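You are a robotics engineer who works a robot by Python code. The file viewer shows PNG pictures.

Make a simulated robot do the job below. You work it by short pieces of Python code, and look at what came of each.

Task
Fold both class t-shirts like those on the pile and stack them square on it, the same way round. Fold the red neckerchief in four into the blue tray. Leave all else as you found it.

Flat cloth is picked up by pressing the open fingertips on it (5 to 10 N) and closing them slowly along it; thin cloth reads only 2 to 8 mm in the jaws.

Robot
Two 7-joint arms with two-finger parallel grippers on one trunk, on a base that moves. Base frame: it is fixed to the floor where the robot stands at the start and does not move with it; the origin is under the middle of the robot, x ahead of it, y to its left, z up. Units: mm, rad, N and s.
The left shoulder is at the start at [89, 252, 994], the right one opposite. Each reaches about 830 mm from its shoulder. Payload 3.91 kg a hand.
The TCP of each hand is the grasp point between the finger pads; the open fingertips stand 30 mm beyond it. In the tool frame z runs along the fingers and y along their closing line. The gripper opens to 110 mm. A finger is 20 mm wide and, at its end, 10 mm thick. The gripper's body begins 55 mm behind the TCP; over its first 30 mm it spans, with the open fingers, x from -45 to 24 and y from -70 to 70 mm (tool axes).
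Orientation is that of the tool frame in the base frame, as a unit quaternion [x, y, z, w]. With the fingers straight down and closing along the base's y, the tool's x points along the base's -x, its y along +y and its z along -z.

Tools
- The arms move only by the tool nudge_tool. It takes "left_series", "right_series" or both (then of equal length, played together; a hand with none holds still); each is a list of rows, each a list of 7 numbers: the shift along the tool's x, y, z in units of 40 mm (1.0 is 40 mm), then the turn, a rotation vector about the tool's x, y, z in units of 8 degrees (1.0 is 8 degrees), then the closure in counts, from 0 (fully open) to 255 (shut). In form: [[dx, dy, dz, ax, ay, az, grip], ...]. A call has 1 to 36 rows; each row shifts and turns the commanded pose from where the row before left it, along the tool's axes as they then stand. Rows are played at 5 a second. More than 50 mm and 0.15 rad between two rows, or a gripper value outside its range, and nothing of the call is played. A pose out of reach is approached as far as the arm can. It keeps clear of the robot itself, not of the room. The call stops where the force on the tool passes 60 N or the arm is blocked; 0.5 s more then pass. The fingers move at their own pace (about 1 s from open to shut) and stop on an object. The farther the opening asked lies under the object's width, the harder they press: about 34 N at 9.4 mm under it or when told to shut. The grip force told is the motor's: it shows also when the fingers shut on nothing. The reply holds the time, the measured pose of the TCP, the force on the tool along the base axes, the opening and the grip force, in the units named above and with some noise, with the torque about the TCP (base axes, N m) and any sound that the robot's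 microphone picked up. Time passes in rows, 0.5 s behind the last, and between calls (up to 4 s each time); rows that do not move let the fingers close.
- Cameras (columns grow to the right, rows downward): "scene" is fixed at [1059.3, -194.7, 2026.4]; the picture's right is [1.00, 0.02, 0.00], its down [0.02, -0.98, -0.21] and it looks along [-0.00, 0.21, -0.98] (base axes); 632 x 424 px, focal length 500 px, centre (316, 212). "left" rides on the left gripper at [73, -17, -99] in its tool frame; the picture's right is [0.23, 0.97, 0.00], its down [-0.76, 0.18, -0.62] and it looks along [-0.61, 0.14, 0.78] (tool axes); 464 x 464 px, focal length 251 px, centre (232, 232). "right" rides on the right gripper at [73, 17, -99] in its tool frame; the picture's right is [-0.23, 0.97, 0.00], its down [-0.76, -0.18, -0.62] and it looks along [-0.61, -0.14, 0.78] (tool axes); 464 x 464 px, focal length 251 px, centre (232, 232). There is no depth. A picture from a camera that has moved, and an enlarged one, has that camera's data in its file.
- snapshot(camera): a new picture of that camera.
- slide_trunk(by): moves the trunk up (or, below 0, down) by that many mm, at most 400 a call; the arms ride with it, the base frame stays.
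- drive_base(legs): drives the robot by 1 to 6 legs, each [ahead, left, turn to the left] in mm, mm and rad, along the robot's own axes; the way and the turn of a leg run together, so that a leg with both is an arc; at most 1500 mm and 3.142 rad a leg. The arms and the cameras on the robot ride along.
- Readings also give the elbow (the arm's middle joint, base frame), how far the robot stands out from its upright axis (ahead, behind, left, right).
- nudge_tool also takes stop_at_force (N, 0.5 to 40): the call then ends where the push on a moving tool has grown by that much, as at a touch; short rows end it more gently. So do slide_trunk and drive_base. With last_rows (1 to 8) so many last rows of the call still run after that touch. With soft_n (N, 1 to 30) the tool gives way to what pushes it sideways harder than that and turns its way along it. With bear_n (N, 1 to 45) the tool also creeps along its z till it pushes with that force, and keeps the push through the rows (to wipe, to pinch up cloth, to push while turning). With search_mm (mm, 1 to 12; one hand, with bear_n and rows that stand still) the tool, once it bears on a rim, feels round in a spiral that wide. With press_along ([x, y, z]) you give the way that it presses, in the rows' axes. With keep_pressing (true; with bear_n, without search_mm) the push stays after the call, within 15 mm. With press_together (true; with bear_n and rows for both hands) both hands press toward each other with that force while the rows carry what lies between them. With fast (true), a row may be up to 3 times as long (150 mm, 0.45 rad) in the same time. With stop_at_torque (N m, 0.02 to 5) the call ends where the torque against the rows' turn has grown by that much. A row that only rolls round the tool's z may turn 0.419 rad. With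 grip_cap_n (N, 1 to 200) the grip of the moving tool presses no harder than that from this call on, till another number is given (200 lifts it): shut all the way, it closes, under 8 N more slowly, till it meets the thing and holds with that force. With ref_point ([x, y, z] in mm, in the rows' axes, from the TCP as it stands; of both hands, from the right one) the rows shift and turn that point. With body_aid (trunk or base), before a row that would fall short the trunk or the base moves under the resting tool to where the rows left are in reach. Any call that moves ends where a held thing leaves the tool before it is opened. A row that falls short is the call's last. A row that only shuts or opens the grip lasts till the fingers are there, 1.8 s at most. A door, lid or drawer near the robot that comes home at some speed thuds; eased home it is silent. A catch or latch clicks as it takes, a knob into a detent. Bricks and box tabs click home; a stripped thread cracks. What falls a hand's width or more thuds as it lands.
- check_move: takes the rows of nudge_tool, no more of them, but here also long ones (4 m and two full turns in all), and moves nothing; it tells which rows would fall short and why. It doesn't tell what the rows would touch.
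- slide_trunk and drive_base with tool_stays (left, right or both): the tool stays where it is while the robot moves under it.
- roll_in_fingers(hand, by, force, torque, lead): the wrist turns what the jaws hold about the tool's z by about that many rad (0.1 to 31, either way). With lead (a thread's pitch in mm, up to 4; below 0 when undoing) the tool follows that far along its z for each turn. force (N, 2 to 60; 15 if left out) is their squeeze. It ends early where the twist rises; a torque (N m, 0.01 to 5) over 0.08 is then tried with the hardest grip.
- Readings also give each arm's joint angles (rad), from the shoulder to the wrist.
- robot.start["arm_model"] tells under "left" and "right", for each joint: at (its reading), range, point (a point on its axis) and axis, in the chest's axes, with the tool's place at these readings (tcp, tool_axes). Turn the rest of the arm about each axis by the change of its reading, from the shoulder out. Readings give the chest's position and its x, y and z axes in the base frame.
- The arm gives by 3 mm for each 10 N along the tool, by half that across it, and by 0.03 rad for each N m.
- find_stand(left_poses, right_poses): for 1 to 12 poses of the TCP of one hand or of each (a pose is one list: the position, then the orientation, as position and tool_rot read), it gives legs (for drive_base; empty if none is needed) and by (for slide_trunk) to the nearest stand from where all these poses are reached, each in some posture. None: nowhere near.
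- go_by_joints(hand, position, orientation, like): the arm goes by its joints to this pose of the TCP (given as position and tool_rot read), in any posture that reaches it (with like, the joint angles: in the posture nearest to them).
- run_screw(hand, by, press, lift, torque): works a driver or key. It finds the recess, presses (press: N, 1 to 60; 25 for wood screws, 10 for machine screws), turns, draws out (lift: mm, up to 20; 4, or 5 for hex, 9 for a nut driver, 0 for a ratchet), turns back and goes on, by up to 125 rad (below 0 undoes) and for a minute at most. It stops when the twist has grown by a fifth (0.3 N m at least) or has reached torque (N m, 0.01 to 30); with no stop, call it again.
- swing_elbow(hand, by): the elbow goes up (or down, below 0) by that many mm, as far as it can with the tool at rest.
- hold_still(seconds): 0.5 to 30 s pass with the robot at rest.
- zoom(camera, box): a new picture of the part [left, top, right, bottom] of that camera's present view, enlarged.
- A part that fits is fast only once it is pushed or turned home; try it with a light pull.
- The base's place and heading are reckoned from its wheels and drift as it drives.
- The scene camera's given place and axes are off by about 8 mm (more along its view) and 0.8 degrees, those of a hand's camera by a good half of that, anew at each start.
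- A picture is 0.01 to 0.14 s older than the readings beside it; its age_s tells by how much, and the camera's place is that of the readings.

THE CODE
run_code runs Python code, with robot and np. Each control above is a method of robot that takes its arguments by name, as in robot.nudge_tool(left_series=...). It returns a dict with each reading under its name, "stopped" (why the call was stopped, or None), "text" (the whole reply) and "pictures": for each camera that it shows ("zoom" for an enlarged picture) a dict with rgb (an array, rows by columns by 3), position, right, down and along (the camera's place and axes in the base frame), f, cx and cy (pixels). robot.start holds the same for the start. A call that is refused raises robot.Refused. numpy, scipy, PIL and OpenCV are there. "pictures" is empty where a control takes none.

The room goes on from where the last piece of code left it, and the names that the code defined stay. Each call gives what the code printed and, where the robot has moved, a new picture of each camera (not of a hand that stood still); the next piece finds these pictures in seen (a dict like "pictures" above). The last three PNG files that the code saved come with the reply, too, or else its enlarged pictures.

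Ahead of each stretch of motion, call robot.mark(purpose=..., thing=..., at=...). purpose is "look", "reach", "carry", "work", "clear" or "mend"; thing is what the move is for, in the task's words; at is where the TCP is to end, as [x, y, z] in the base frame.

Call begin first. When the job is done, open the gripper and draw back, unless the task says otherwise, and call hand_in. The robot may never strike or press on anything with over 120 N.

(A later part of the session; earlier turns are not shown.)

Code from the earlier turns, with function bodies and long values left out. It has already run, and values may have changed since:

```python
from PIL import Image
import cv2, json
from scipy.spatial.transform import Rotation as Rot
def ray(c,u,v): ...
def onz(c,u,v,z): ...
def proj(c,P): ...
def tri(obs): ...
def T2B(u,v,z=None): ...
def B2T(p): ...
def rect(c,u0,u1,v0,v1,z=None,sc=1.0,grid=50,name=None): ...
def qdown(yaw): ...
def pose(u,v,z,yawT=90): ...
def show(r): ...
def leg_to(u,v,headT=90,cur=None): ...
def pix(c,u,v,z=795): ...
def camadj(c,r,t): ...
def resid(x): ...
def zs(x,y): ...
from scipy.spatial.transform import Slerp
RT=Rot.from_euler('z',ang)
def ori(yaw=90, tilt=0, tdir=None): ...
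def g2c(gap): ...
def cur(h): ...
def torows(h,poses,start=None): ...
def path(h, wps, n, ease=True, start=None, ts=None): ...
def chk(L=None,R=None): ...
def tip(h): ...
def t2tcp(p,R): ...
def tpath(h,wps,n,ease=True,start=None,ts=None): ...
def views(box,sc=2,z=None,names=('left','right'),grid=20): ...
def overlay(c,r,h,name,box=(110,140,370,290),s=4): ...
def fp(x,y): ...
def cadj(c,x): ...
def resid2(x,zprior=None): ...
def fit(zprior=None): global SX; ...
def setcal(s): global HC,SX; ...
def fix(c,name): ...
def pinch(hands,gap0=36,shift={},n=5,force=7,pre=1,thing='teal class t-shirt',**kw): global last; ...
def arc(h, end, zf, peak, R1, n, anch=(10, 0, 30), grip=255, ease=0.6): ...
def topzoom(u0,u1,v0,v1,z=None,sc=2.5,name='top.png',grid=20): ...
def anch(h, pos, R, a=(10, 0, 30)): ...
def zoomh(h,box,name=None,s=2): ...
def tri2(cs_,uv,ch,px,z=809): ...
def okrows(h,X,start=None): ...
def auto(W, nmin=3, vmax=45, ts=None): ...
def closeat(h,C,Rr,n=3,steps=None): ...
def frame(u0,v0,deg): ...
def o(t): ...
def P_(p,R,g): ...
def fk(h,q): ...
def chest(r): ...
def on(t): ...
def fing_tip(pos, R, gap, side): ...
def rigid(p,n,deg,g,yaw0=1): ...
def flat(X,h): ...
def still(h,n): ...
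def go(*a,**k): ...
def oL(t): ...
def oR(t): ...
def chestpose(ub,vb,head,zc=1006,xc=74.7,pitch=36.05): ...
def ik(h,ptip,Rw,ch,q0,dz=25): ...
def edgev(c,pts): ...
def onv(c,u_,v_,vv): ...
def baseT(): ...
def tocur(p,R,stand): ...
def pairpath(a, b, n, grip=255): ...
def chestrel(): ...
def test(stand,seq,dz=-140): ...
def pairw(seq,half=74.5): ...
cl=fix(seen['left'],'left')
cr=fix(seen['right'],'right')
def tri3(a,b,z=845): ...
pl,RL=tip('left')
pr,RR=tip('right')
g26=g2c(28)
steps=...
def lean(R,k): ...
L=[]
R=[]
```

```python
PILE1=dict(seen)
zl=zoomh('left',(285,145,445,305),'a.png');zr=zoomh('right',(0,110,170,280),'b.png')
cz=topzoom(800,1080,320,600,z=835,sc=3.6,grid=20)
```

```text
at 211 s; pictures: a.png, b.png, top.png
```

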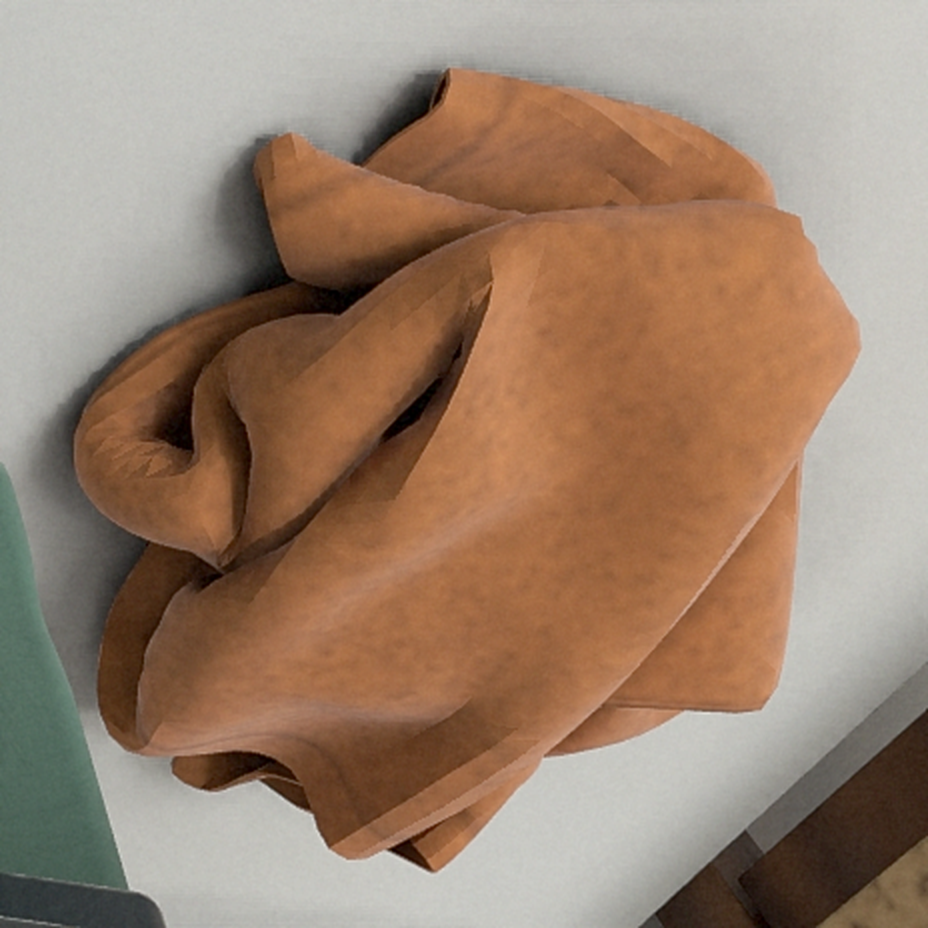

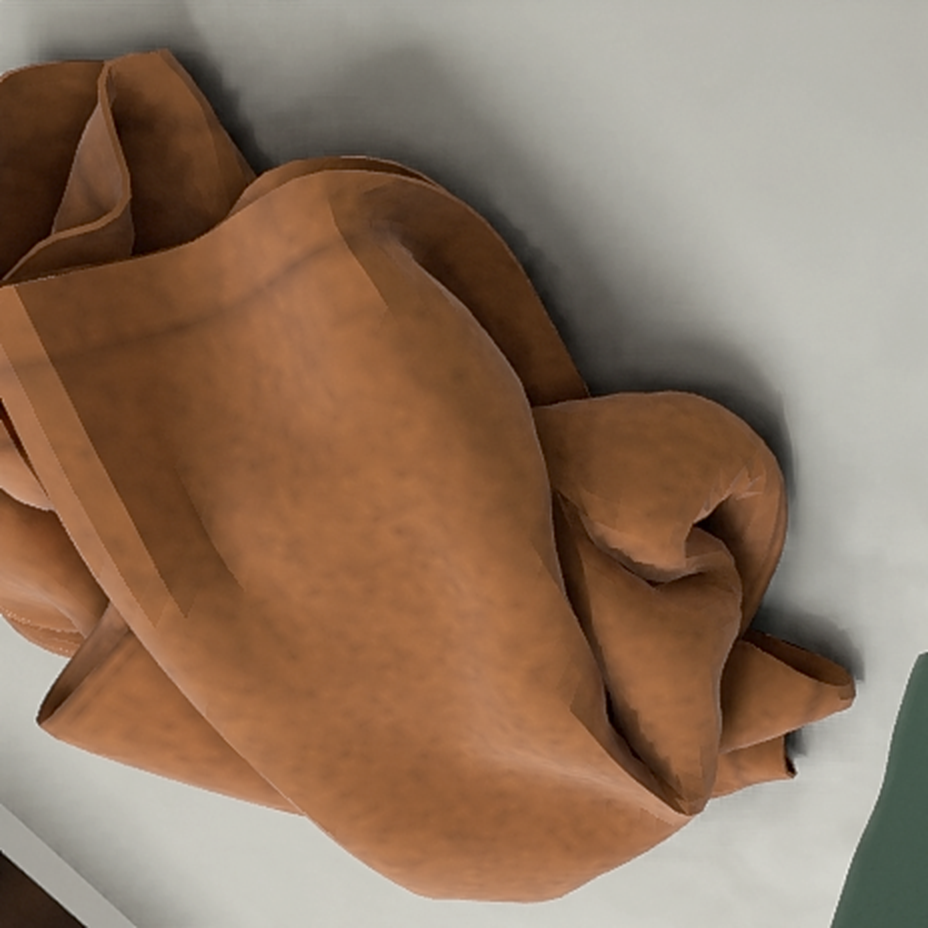

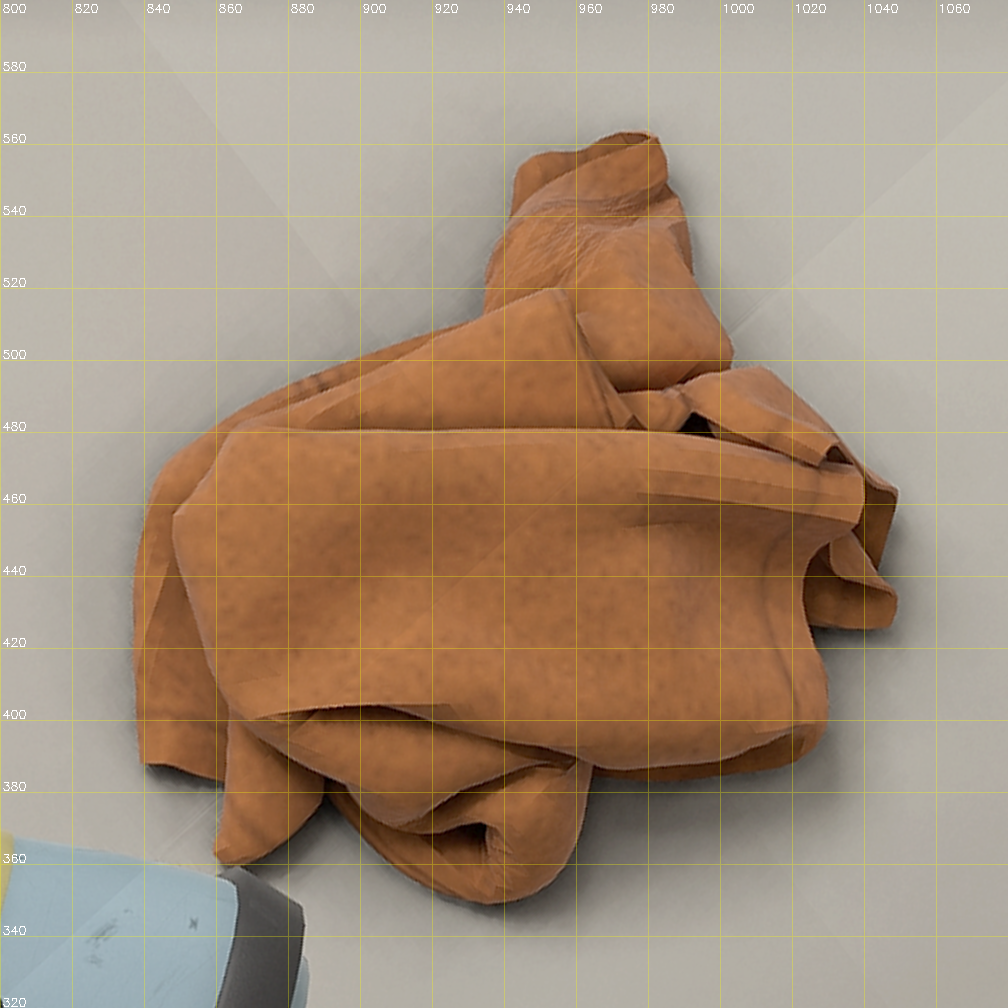

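```python
a=robot.zoom(camera='right',box=[10,130,90,210])['pictures']['zoom']['rgb']
b=robot.zoom(camera='right',box=[300,120,380,200])['pictures']['zoom']['rgb']
Image.fromarray(np.hstack([a,b])).resize((1392,696),Image.LANCZOS).save('a.png')
zoomh('scene',(150,155,256,250),'b.png')
zoomh('scene',(350,0,632,190),'c.png')
```

```text
at 211 s; pictures: a.png, b.png, c.png
```

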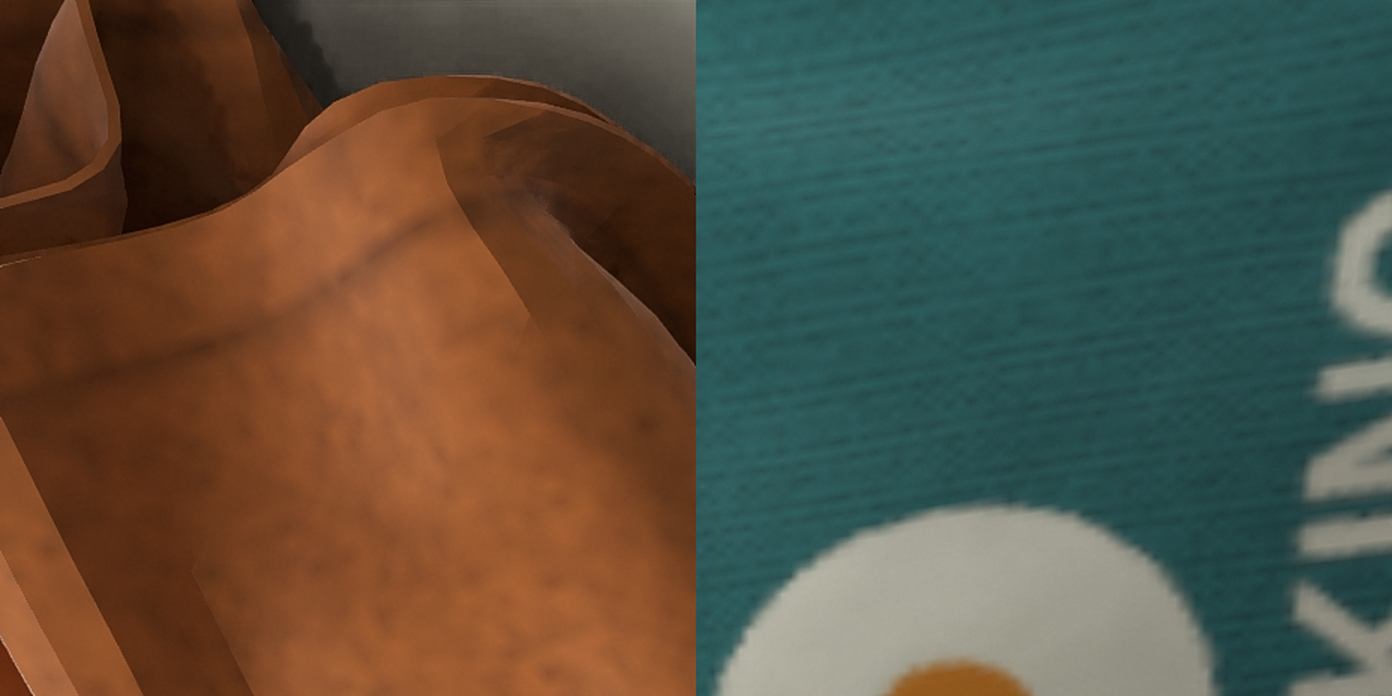

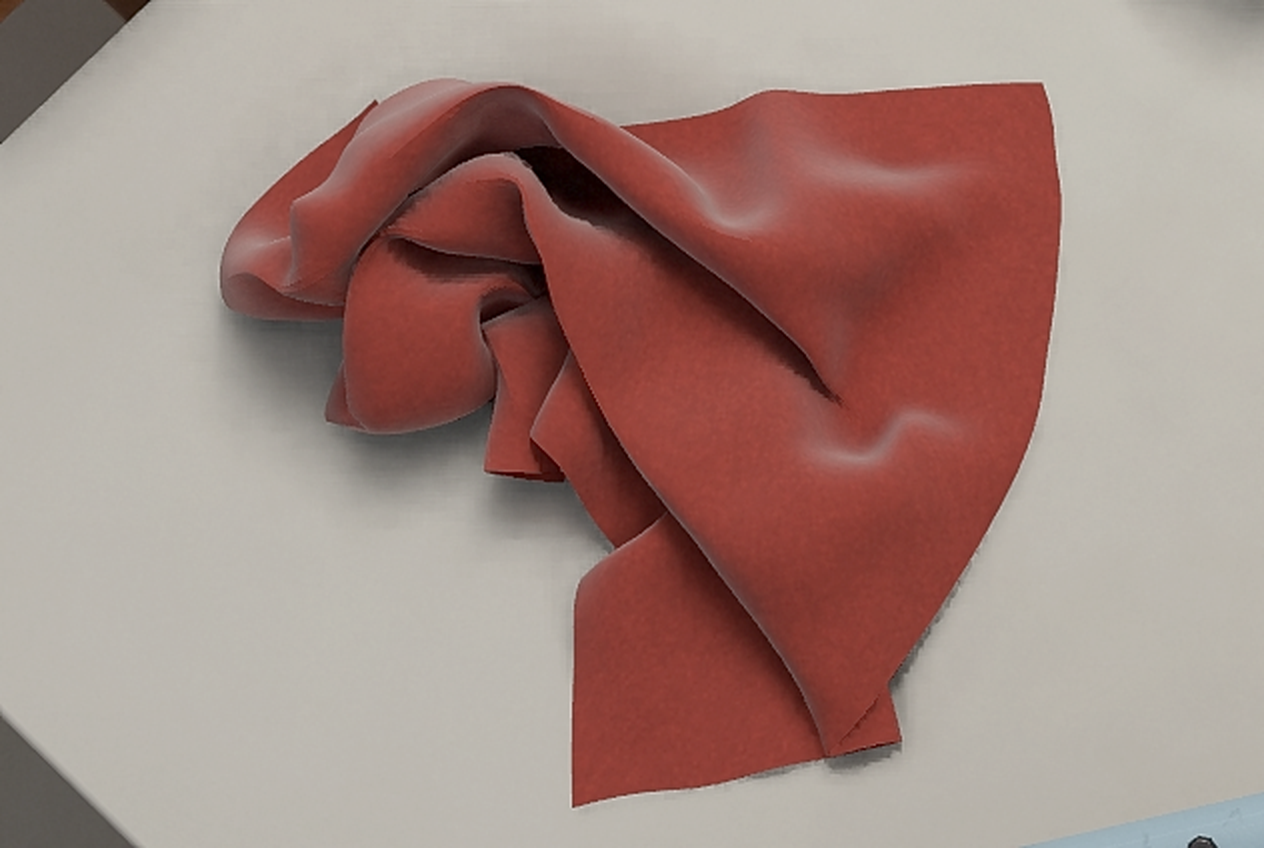

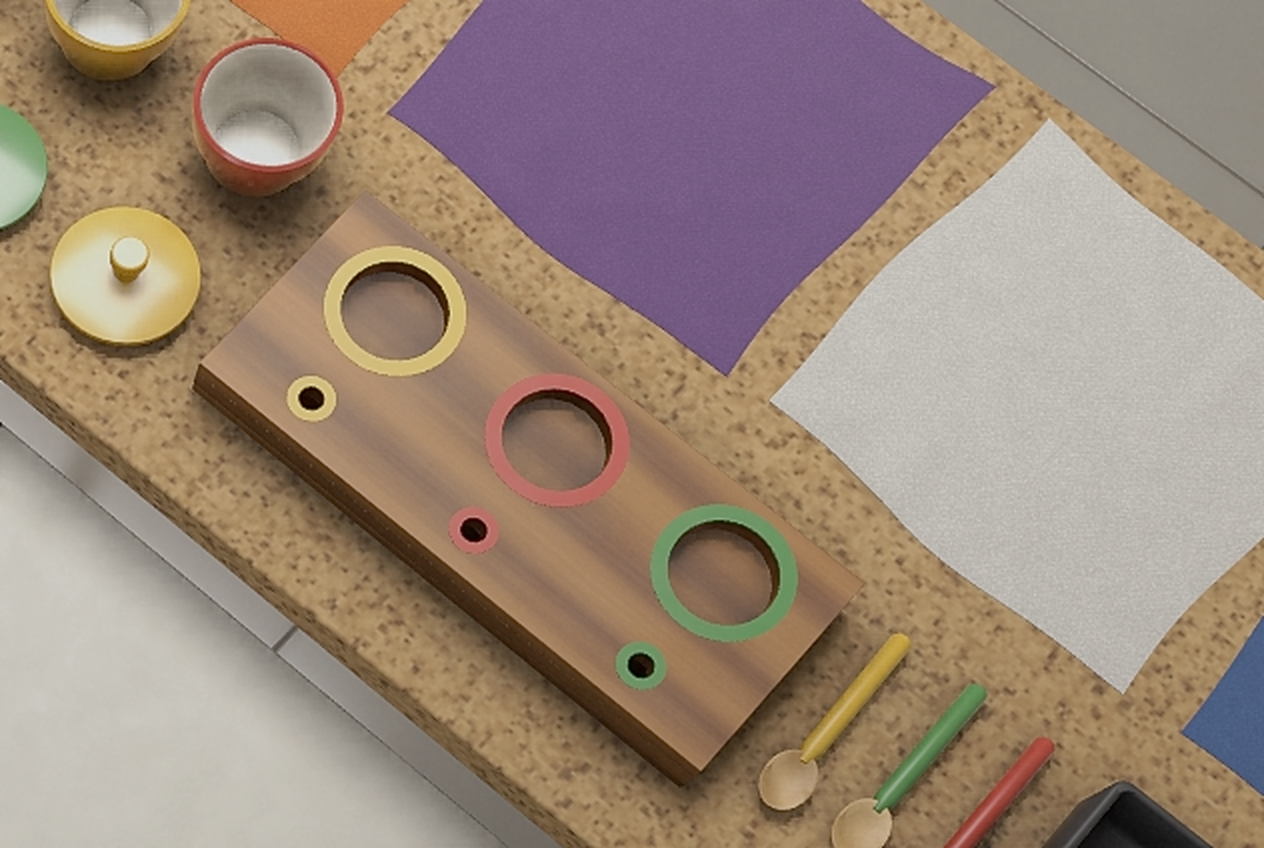

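```python
for nm,a,b,c_ in(('A',(285,137),(855,690),(860,362)),('B',(448,70),(793,775),(840,388)),('C',(765,705),(38,718),(955,519)),('top',(492,255),(690,812),(868,400)),('hem1',(350,855),(10,287),(1038,455))):
    X,e=tri([(zl,*a),(zr,*b)]);X3,e3=tri([(zl,*a),(cz,*proj(cz,T2B(*c_,835)))]);print(nm,np.round(B2T(X),1),e,np.round(B2T(X3),1),e3)
print(baseT(),chestrel())
```

```text
A [862.7 371.4 809.9] [3.7, 3.7] [863.8 366.7 810.4] [1.9, 1.9]
B [840.5 396.7 814.3] [5.7, 5.7] [843.1 393.1 809.5] [2.2, 2.2]
C [940.1 511.3 875.9] [4.5, 4.5] [941.7 508.3 872.4] [1.7, 1.7]
top [862.9 403.7 849.1] [5.9, 5.9] [863.8 398.  846.5] [1.4, 1.4]
hem1 [1022.5  457.3  862.1] [2.1, 2.1] [1023.6  450.8  863.1] [4.5, 4.5]
(np.float64(517.4871064838476), np.float64(-200.44877090187575), np.float64(49.80650108650136)) {'zc': np.float64(1180.1), 'xc': np.float64(35.66639888414088), 'pitch': np.float64(23.12260594835577)}
at 211 s; pictures: none, as the robot has not moved
```

```python
RA=ori(60,15,60);g36=g2c(36)
L,_=auto({'left':[((850,320,930),ori(35,10,60),g36),((866,368,850),RA,g36)]})
print(chk(L+[P_((868,376,808),RA,g36)])['text'])
go(L,None,'reach','orange class t-shirt')
zl=zoomh('left',(100,60,360,320),'a.png')
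views((800,940,320,460),sc=5,z=811,grid=10,names=('left',))
```

```text
every row is in reach
stopped: None t 213.5 base [761.6, -407.4, 0.142] chest [796.1, -403.0, 1182.0]
  left T [862.3 361.6 878.3] F [0.7, 0.5, -0.1] gap 35.3 grip 0.1 elbow [ 538.  279. 1123.]
  right T [991.6 227.4 996.4] F [0.2, -0.2, 0.3] gap 28.6 grip 0.0 elbow [ 981.  -87. 1208.]
  >> ["left joints allow a turn about the tool's z of: [4.014, -1.92]"]
   left tip [866.1 368.2 849.3] joints [1.827, 0.211, -1.688, 1.035, 1.295, -1.241, 1.075]
at 213 s; pictures: scene, left, a.png, left_r.png
```

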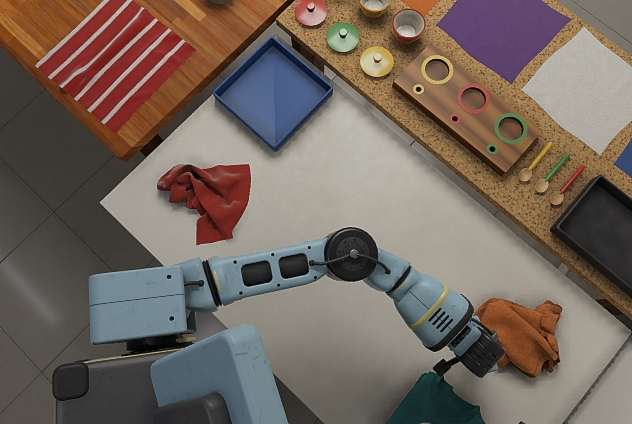

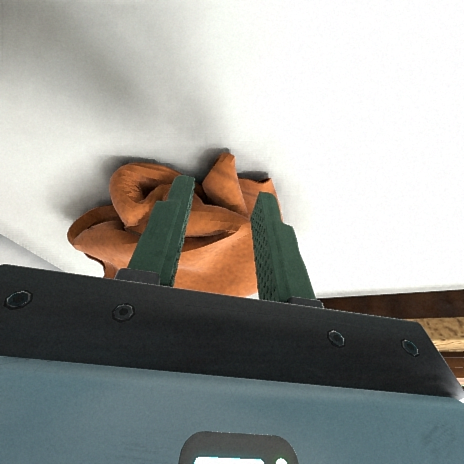

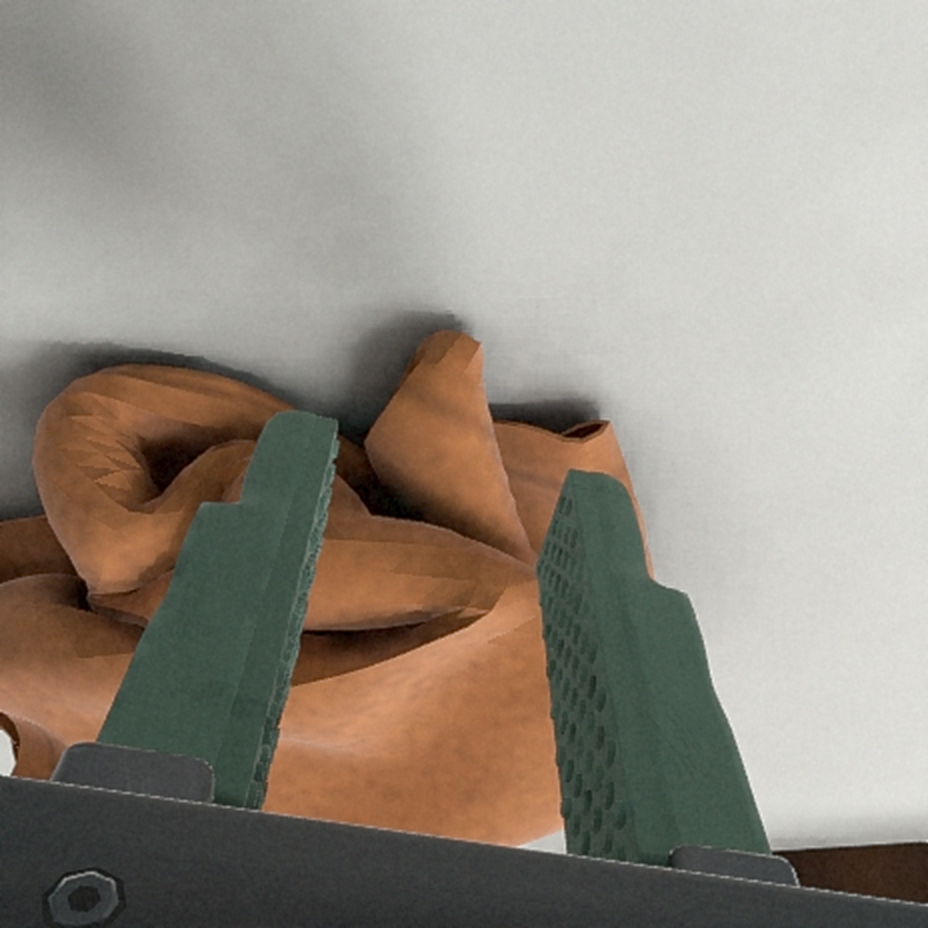

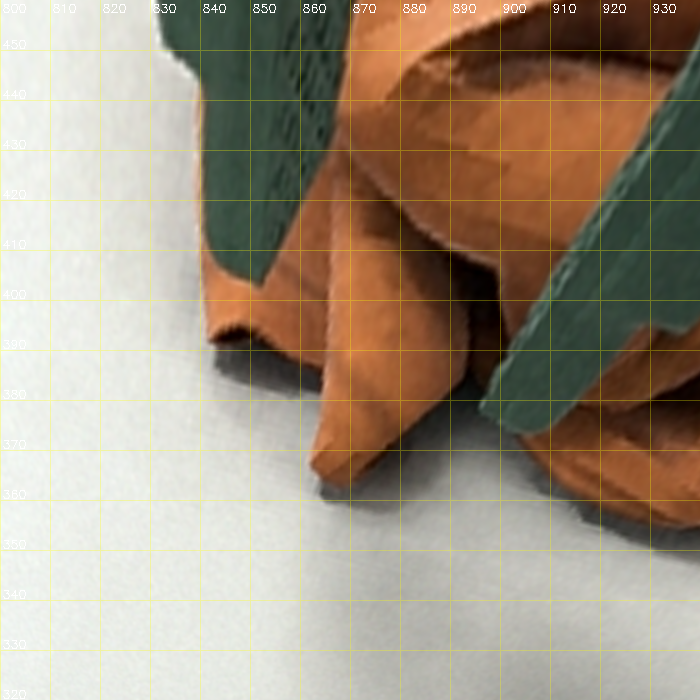

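```python
L=closeat('left',(870,376,808),RA,n=5)
go(L,None,'reach','orange class t-shirt',stop_at_force=None) if False else go(L,None,'reach','orange class t-shirt')
zl=zoomh('left',(100,60,360,320),'a.png')
```

```text
stopped: None t 216.7 base [761.6, -407.4, 0.142] chest [796.3, -403.0, 1182.0]
  left T [866.4 368.7 837.1] F [0.7, 0.4, 0.3] gap 2.7 grip 34.1 elbow [ 549.  266. 1099.]
  right T [991.6 227.5 996.4] F [0.1, -0.1, 0.1] gap 28.6 grip 0.1 elbow [ 981.  -87. 1208.]
  >> ["left joints allow a turn about the tool's z of: [4.014, -2.094]"]
   left tip [870.2 375.5 808.1] joints [1.754, 0.161, -1.691, 0.913, 1.258, -1.173, 1.016]
at 217 s; pictures: scene, left, a.png
```

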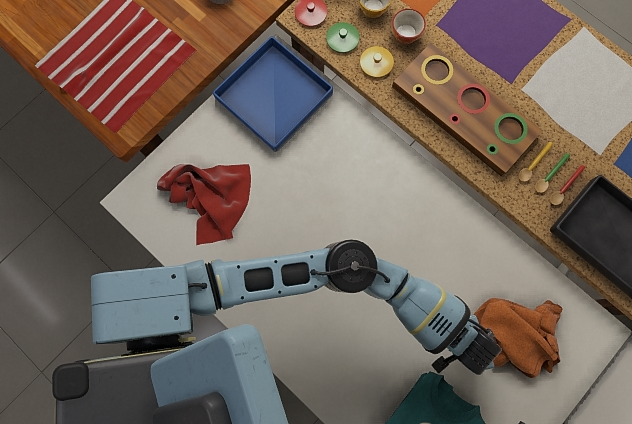

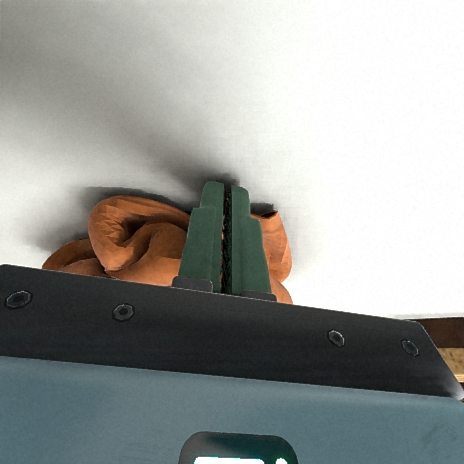

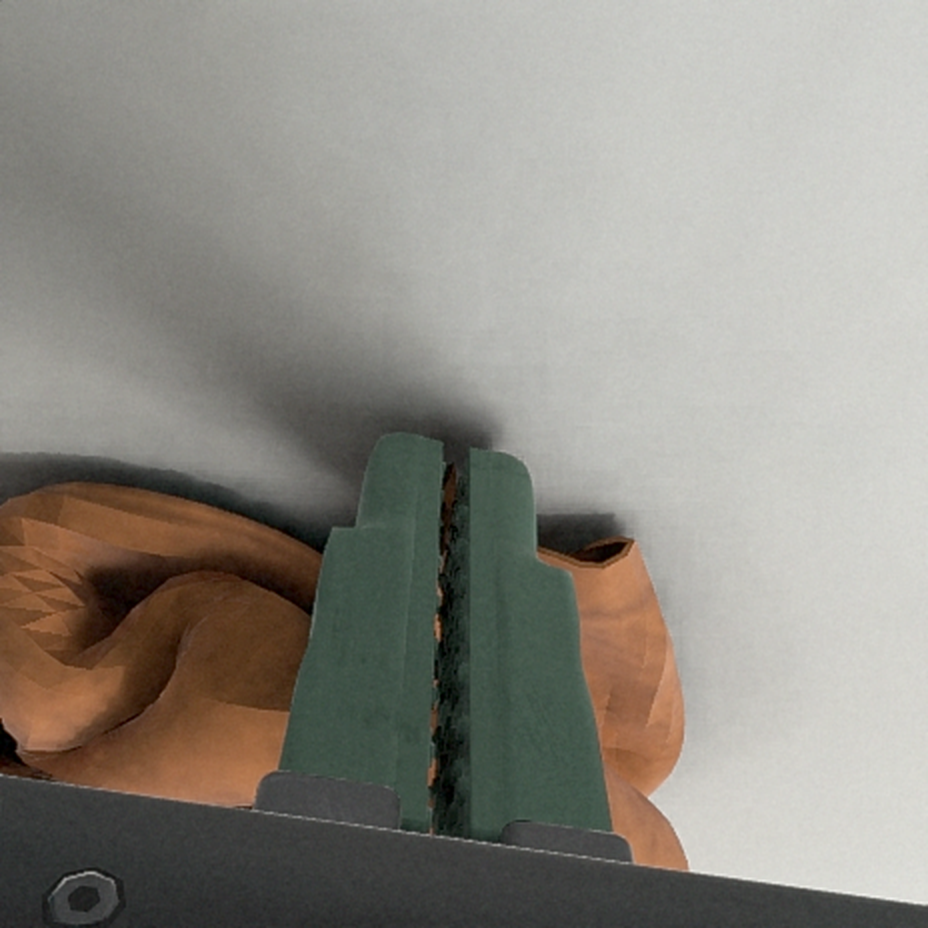

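```python
L,_=auto({'left':[((860,385,860),RA,255),((760,400,1010),ori(60,20,60),255)]},nmin=12)
go(L,None,'carry','orange class t-shirt')
```

```text
stopped: None t 219.5 base [761.6, -407.4, 0.142] chest [796.3, -402.9, 1180.5]
  left T [ 753.4  391.6 1038.4] F [1.0, 0.6, -0.4] gap 2.7 grip 34.0 elbow [ 412.  330. 1203.]
  right T [991.4 227.5 996.5] F [0.1, -0.4, 0.4] gap 28.6 grip 0.0 elbow [ 982.  -87. 1208.]
  >> ["left joints allow a turn about the tool's z of: [4.014, -1.92]"]
   left tip [ 758.6  400.5 1010.2] joints [2.084, 0.623, -1.6, 1.578, 1.344, -1.456, 1.141]
at 220 s; pictures: scene, left
```

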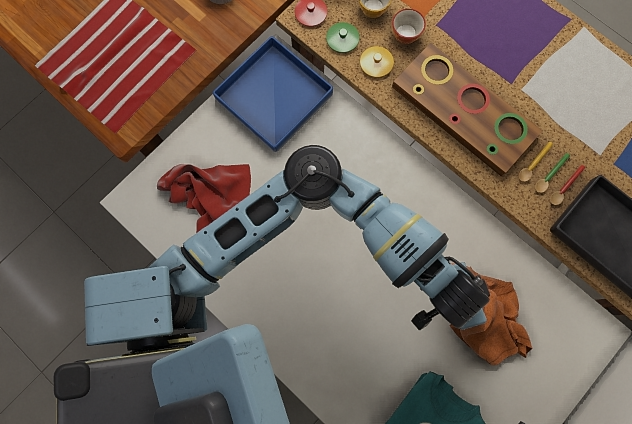

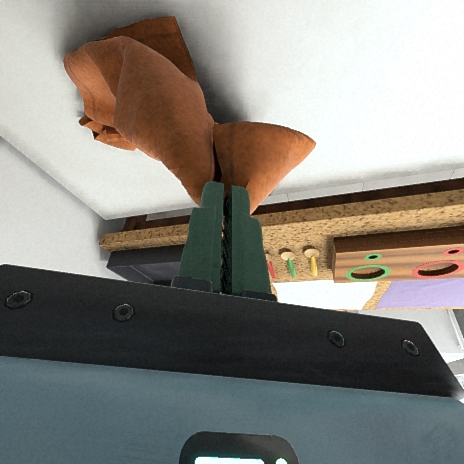

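```python
RH=ori(20,65,20)
L,_=auto({'left':[((730,385,1230),ori(42,42,42),255),((740,335,1440),RH,255)]},nmin=14)
go(L,None,'carry','orange class t-shirt')
lg=leg_to(560,-380,90);print(lg)
last=robot.drive_base(legs=[lg]);show(last);print(baseT(),tip('left')[0],tip('right')[0])
```

```text
stopped: None t 223.7 base [761.6, -407.4, 0.142] chest [796.6, -402.9, 1181.0]
  left T [ 716.1  326.7 1452.2] F [1.7, 0.8, -1.2] gap 2.7 grip 34.3 elbow [ 334.  302. 1320.]
  right T [991.4 227.4 996.4] F [-0.1, -0.4, 0.6] gap 28.6 grip 0.0 elbow [ 982.  -87. 1208.]
  >> ["left joints allow a turn about the tool's z of: [3.491, -2.443]"]
   left tip [ 741.6  336.  1439.5] joints [2.529, 0.77, -1.171, 1.609, 1.557, -1.283, 0.476]
[-157.21521589345045, -103.7333813581141, 0.7015088939373147]
stopped: None t 226.5 base [675.6, -564.3, 0.847] chest [700.3, -539.3, 1181.1]
  left T [ 372.3  156.7 1451.6] F [0.9, 1.7, -1.3] gap 2.5 grip 33.5 elbow [  96. -109. 1319.]
  right T [647.1 257.1 996.1] F [0.0, 0.0, 0.6] gap 28.6 grip 0.1 elbow [ 842.    9. 1208.]
(np.float64(557.5610896015161), np.float64(-374.82676801471337), np.float64(90.2000256432244)) [ 385.94155435  180.1946036  1438.87615067] [646.41606746 257.84637948 966.11733483]
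at 227 s; pictures: scene, right, left
```

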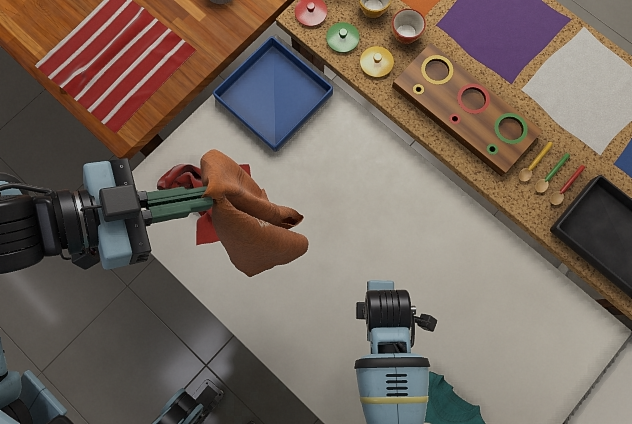

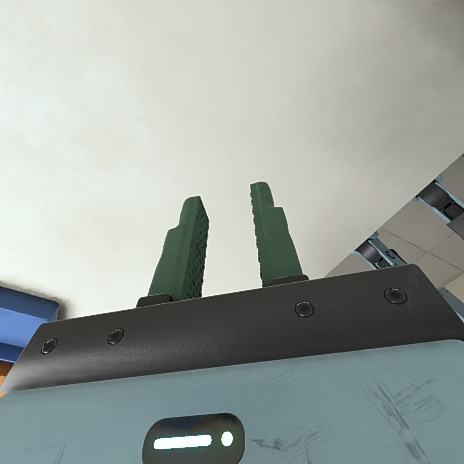

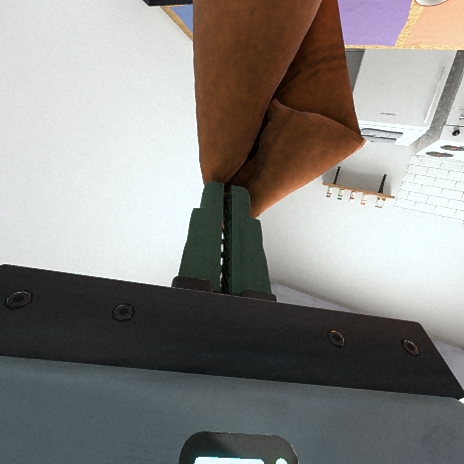

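```python
robot.mark(purpose='reach',thing='orange class t-shirt',at=[float(x) for x in T2B(690,110,1040)])
last=robot.drive_base(legs=[[0,110,0]],tool_stays='both');show(last);print(baseT())
RV=ori(165,72,165)
_,R=auto({'right':[((690,110,1020),RV,g2c(60))]},nmin=8)
go(None,R)
def upright(h,box=None,name='a.png',s=2):
    c=robot.zoom(camera=h,box=list(box))['pictures']['zoom'] if box else robot.snapshot(camera=h)['pictures'][h]
    c=fix(c,h);im=(255*(c['rgb']/255.)**0.7).astype('u1')
    # turn the picture so that world-up is up
    up=np.array([0,0,1.]);a=np.degrees(np.arctan2(up@c['right'],-(up@c['down'])))
    im=cv2.resize(im,None,fx=s,fy=s,interpolation=cv2.INTER_CUBIC);H,W=im.shape[:2]
    M=cv2.getRotationMatrix2D((W/2,H/2),a,1);im=cv2.warpAffine(im,M,(W,H))
    ca,sa=M[0,0],M[0,1];cc=M@[c['cx']*s,c['cy']*s,1]
    d=dict(c,rgb=im,f=c['f']*s,cx=cc[0],cy=cc[1],right=ca*c['right']+sa*c['down'],down=-sa*c['right']+ca*c['down'])
    if name: Image.fromarray(im).save(name)
    return d
ur=upright('right',(90,0,370,280))
```

```text
stopped: None t 230.6 base [593.3, -496.5, 0.845] chest [618.0, -467.9, 1181.7]
  left T [ 372.5  155.1 1451.6] F [0.6, 2.0, -1.0] gap 2.5 grip 34.3 elbow [  53.  -79. 1350.]
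  right T [647.8 256.6 996.6] F [-0.2, 0.2, 0.1] gap 28.6 grip 0.0 elbow [ 816.  -10. 1209.]
(np.float64(451.0080387421302), np.float64(-378.8982975254904), np.float64(90.08543408419823))
stopped: None t 234.3 base [593.4, -496.6, 0.845] chest [618.1, -468.9, 1182.0]
  left T [ 373.5  154.6 1451.8] F [0.9, 1.9, -1.1] gap 2.5 grip 34.0 elbow [  53.  -79. 1350.]
  right T [ 718.3  102.  1029.7] F [-0.9, 0.4, 0.5] gap 60.3 grip 0.1 elbow [1020. -221. 1139.]
  >> ["right joints allow a turn about the tool's z of: [4.538, -1.571]"]
   right tip [ 690.7  109.4 1020.5] joints [1.58, 1.335, -1.377, 1.857, 2.712, -0.775, -1.47]
at 235 s; pictures: scene, right, a.png
```

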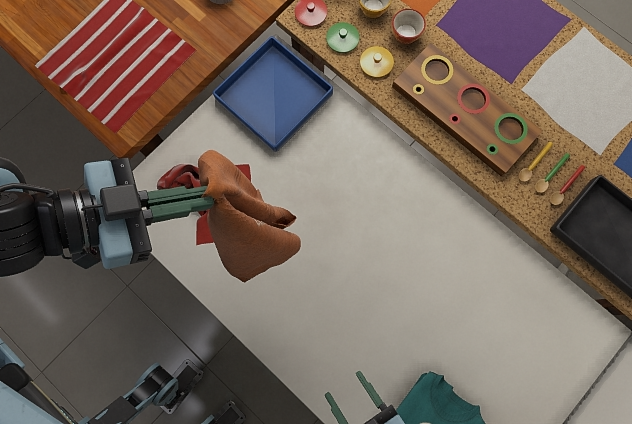

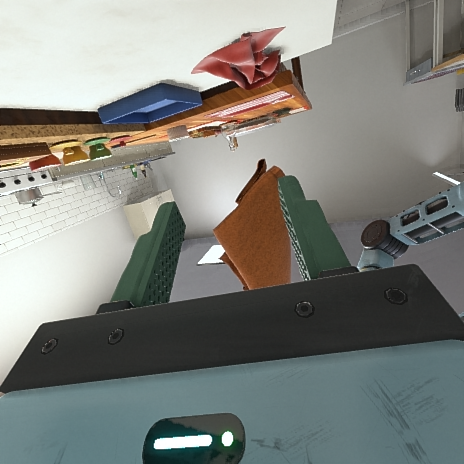

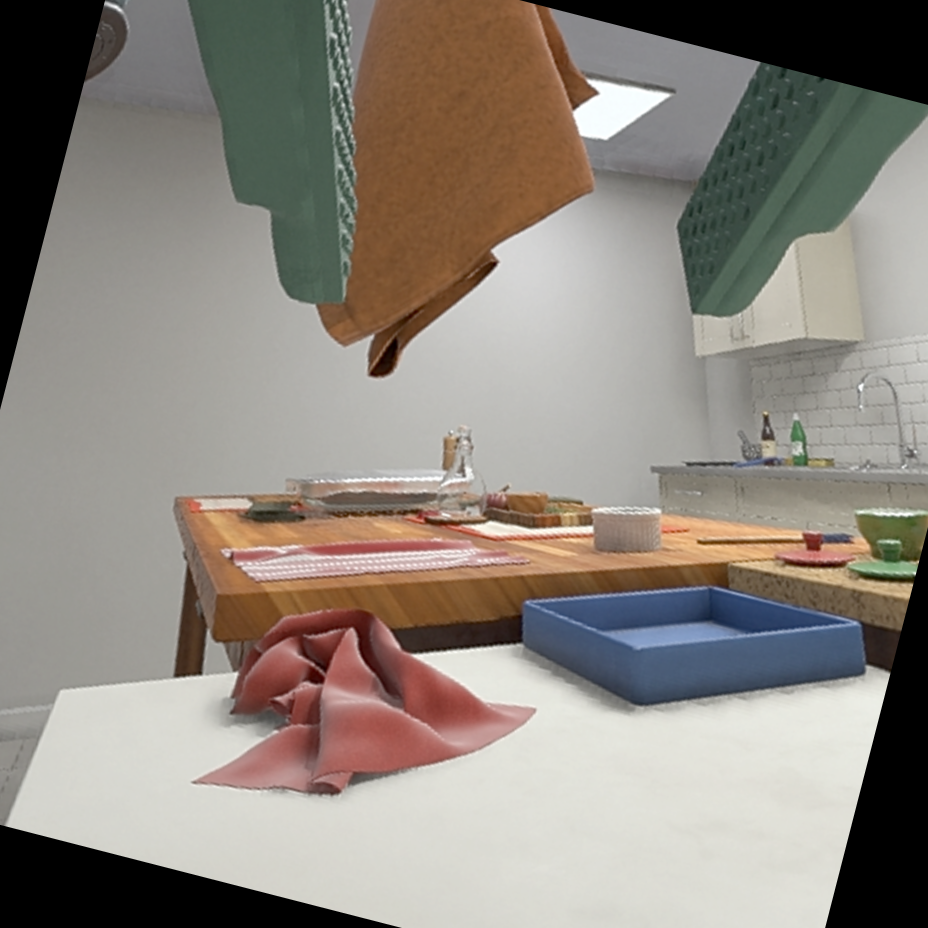

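```python
ur=upright('right',(175,145,335,305),'a.png')
ul=upright('left',(170,0,400,230),'b.png')
zs_=zoomh('scene',(180,140,320,290),'c.png')
for px in((263,159),(277,166),(213,231),(217,259)):
    c=fix(seen['right'],'right');p,d=ray(c,*px);p=B2T(p);d=RT.inv().apply(d);print(px,np.round(p+d*(410-p[0])/d[0]))
```

```text
(263, 159) [ 410.  150. 1025.]
(277, 166) [ 410.  129. 1041.]
(213, 231) [ 410.  276. 1142.]
(217, 259) [ 410.  285. 1205.]
at 235 s; pictures: a.png, b.png, c.png
```

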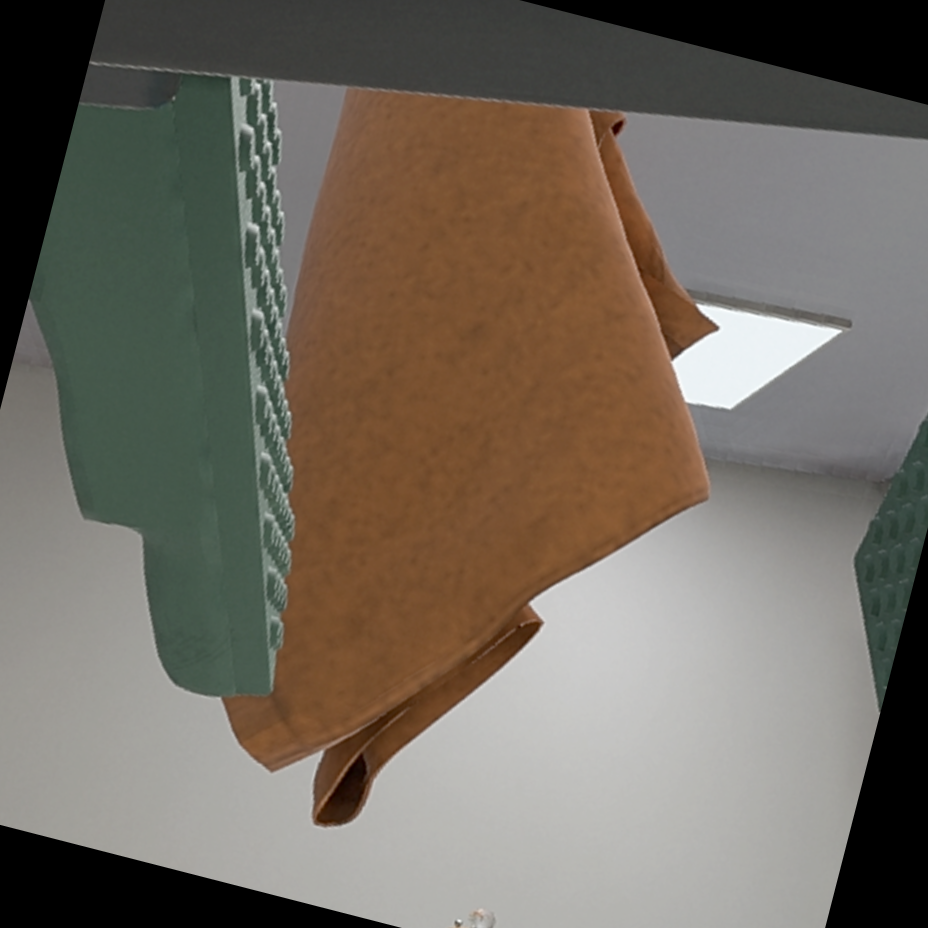

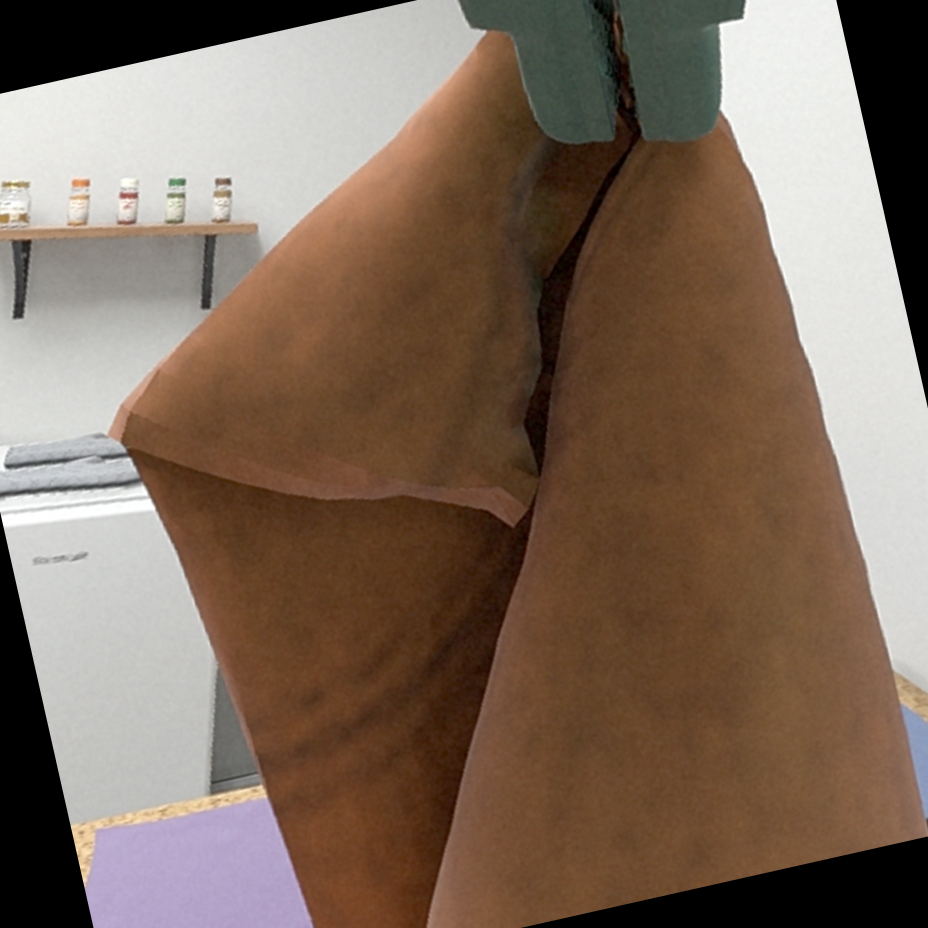

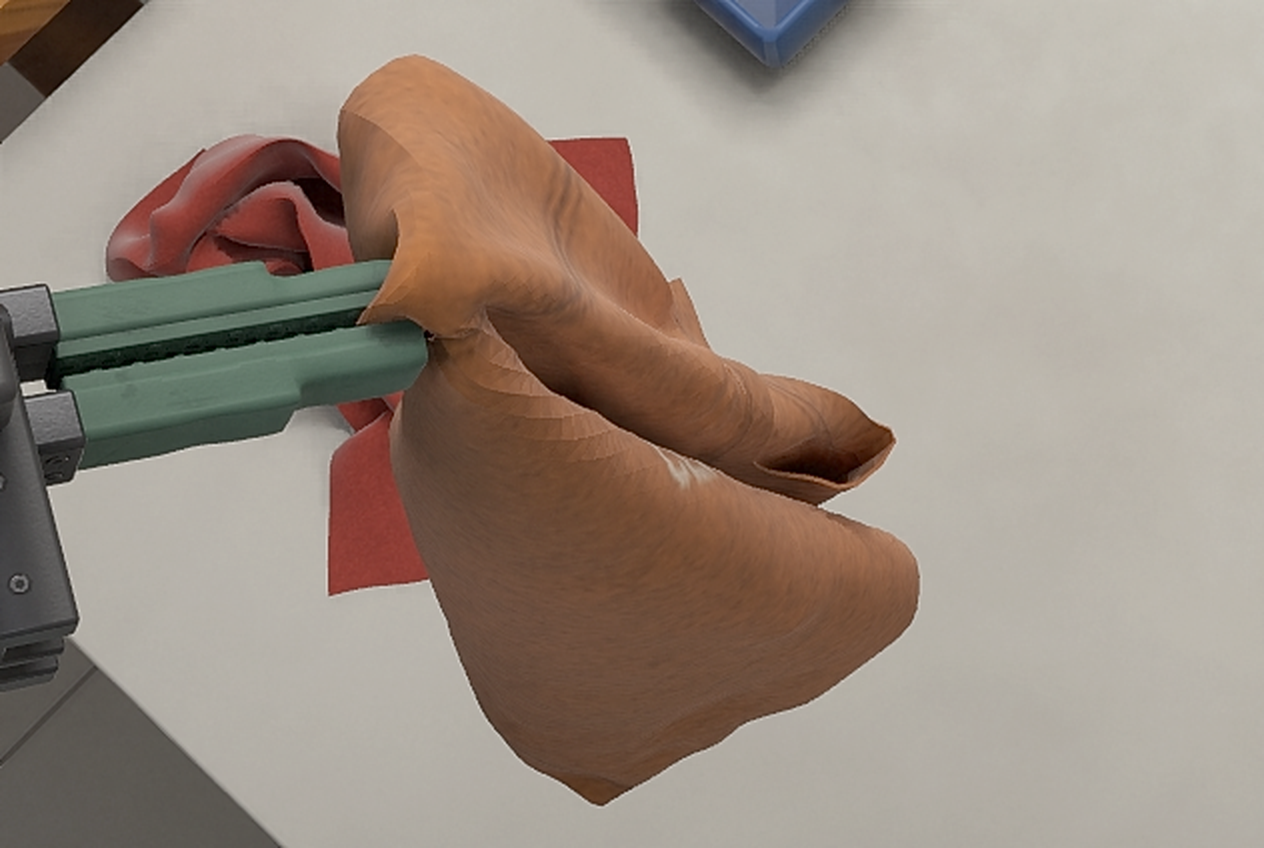

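```python
def tr(*obs):
    X,e=tri(list(obs));return np.round(B2T(X),1),e
print('hem corner',tr((ur,272,770),(zs_,600,803)))
print('fold',tr((ur,707,495),(zs_,917,590)))
print('mid',tr((ur,530,598),(zs_,745,722)),tr((ur,400,712),(zs_,680,762)))
print('hem up',tr((ur,224,700),(zs_,530,765)))
print('sleeve',tr((ur,718,327),(zs_,893,437)),tr((ur,335,822),(zs_,893,437)),tr((ur,335,822),(zs_,678,280)))
```

```text
hem corner (array([ 423.3,  122.2, 1037.9]), [9.2, 9.2])
fold (array([ 465.3,  240.2, 1118.4]), [5.1, 5.1])
mid (array([ 451.3,  180.4, 1085.2]), [14.2, 14.2]) (array([ 437.4,  152.3, 1053.4]), [10.2, 10.2])
hem up (array([ 399.5,  114. , 1060.2]), [6.8, 6.8])
sleeve (array([ 436.8,  262.6, 1189.2]), [3.9, 3.9]) (array([ 393.6,  219.1, 1033.3]), [60.4, 60.4]) (array([ 301.2,  224.7, 1039.5]), [43.9, 43.9])
at 235 s; pictures: none, as the robot has not moved
```

```python
def oriv(z,x):
    z=np.array(z,float);z/=np.linalg.norm(z);x=np.array(x,float);x-=z*(x@z);x/=np.linalg.norm(x)
    return RT*Rot.from_matrix(np.array([x,np.cross(z,x),z]).T)
def dirv(az,el): a,e=np.radians([az,el]);return np.array([np.cos(a)*np.cos(e),np.sin(a)*np.cos(e),np.sin(e)])
K=np.array([423,122,1038.])
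for az,el,x in((72,33,(0.71,0.24,-0.66)),(80,20,(0.55,0,-0.83)),(90,15,(0.5,0,-0.87)),(75,5,(0.5,0,-0.87)),(100,15,(0.4,0,-0.9))):
    Rk=oriv(dirv(az,el),x);d=dirv(az,el)
    X=tpath('right',[(K-d*90,Rk,0),(K+d*15,Rk,0)],20)
    print(az,el,chk(R=X)['text'][:200])
```

```text
72 33 every row is in reach
80 20 right hand would fall short: row 7, 8 (row 7: joint 4 at its end (1 is at the shoulder); short by 10.0 mm and 0.035 rad; another posture of the arm reaches the last pose; with body_aid the robot looks
90 15 right hand would fall short: row 7, 8, 9, 10, 11, 12, 13, 14, 15 (row 7: joint 4 at its end (1 is at the shoulder); short by 10.0 mm and 0.035 rad; another posture of the arm reaches the last pose; wi
75 5 right hand would fall short: row 6, 7, 8, 9, 10, 11, 12, 13, 14, 15, 16 (row 6: joint 4 at its end (1 is at the shoulder); short by 6.0 mm and 0.017 rad; another posture of the arm reaches the last po
100 15 right hand would fall short: row 8, 9, 10, 11, 12, 13 (row 8: joint 4 at its end (1 is at the shoulder); short by 12.0 mm and 0.052 rad; another posture of the arm reaches the last pose; with body_aid
at 235 s; pictures: scene
```

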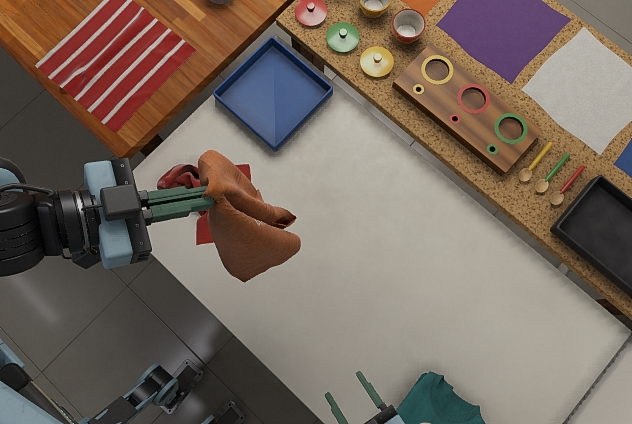

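```python
d=dirv(72,33);Rk=oriv(d,(0.71,0.24,-0.66))
_,R=auto({'right':[((560,60,1015),Slerp([0,1],Rot.concatenate([tip('right')[1],Rk]))([0.5])[0],g2c(60)),(K-d*70,Rk,g2c(60))]})
go(None,R,'reach','orange class t-shirt')
ur2=zoomh('right',(100,60,360,320),'a.png')
print(proj(ur2,T2B(*K)))
zs2=zoomh('scene',(180,180,330,330),'c.png')
```

```text
CHECK: right hand would fall short: row 7, 8, 9, 10, 11, 12, 13, 14, 15, 16, 17 (row 7: joint 4 at its end (1 is at the shoulder); short by 12.0 mm and 0.07 rad; another posture of the arm reaches the last pose; with body_aid the robot looks for a place from which the rows are in reach)
Traceback (most recent call last):
  File "code89", line 4, in <module>
    go(None,R,'reach','orange class t-shirt')
    ~~^^^^^^^^^^^^^^^^^^^^^^^^^^^^^^^^^^^^^^^
  File "code50", line 6, in go
    if r is None: raise RuntimeError('reach check failed; nothing moved')
                  ^^^^^^^^^^^^^^^^^^^^^^^^^^^^^^^^^^^^^^^^^^^^^^^^^^^^^^^
RuntimeError: reach check failed; nothing moved
at 235 s; pictures: scene
```

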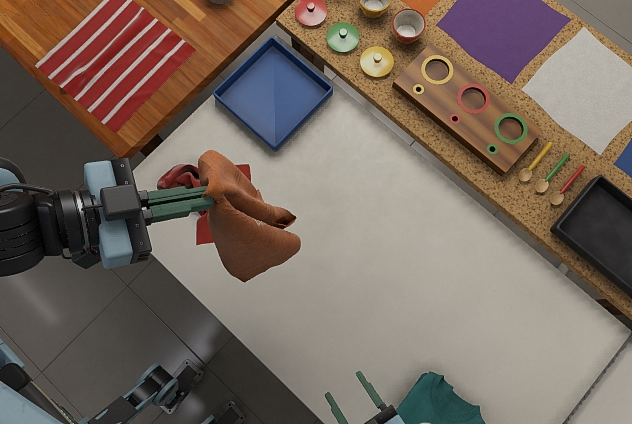

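```python
Rm=Slerp([0,1],Rot.concatenate([tip('right')[1],Rk]))([0.5])[0]
for mid in ((560,120,1000),(540,110,990),(520,90,980)):
    _,R=auto({'right':[(mid,Rm,g2c(60)),(K-d*70,Rk,g2c(60))]})
    t=chk(R=R)['text'];print(mid,t[:150])
    if t.startswith('every'): break
go(None,R,'reach','orange class t-shirt')
ur2=zoomh('right',(100,60,360,320),'a.png')
print(proj(ur2,T2B(*K)))
zs2=zoomh('scene',(180,180,330,330),'c.png')
```

```text
(560, 120, 1000) every row is in reach
stopped: None t 238.4 base [593.4, -496.6, 0.845] chest [618.4, -468.3, 1181.3]
  left T [ 373.3  155.1 1451.3] F [0.9, 1.7, -1.5] gap 2.5 grip 33.8 elbow [  53.  -79. 1350.]
  right T [397.1  41.9 981.6] F [-0.5, 0.1, 1.2] gap 60.3 grip 0.0 elbow [ 654. -126.  907.]
  >> ["right joints allow a turn about the tool's z of: [5.236, -0.524]"]
   right tip [404.9  65.7 998.1] joints [1.037, -0.054, -1.581, 1.501, 1.604, 1.845, -2.377]
[460.43800973 361.75293375]
at 239 s; pictures: scene, right, a.png, c.png
```

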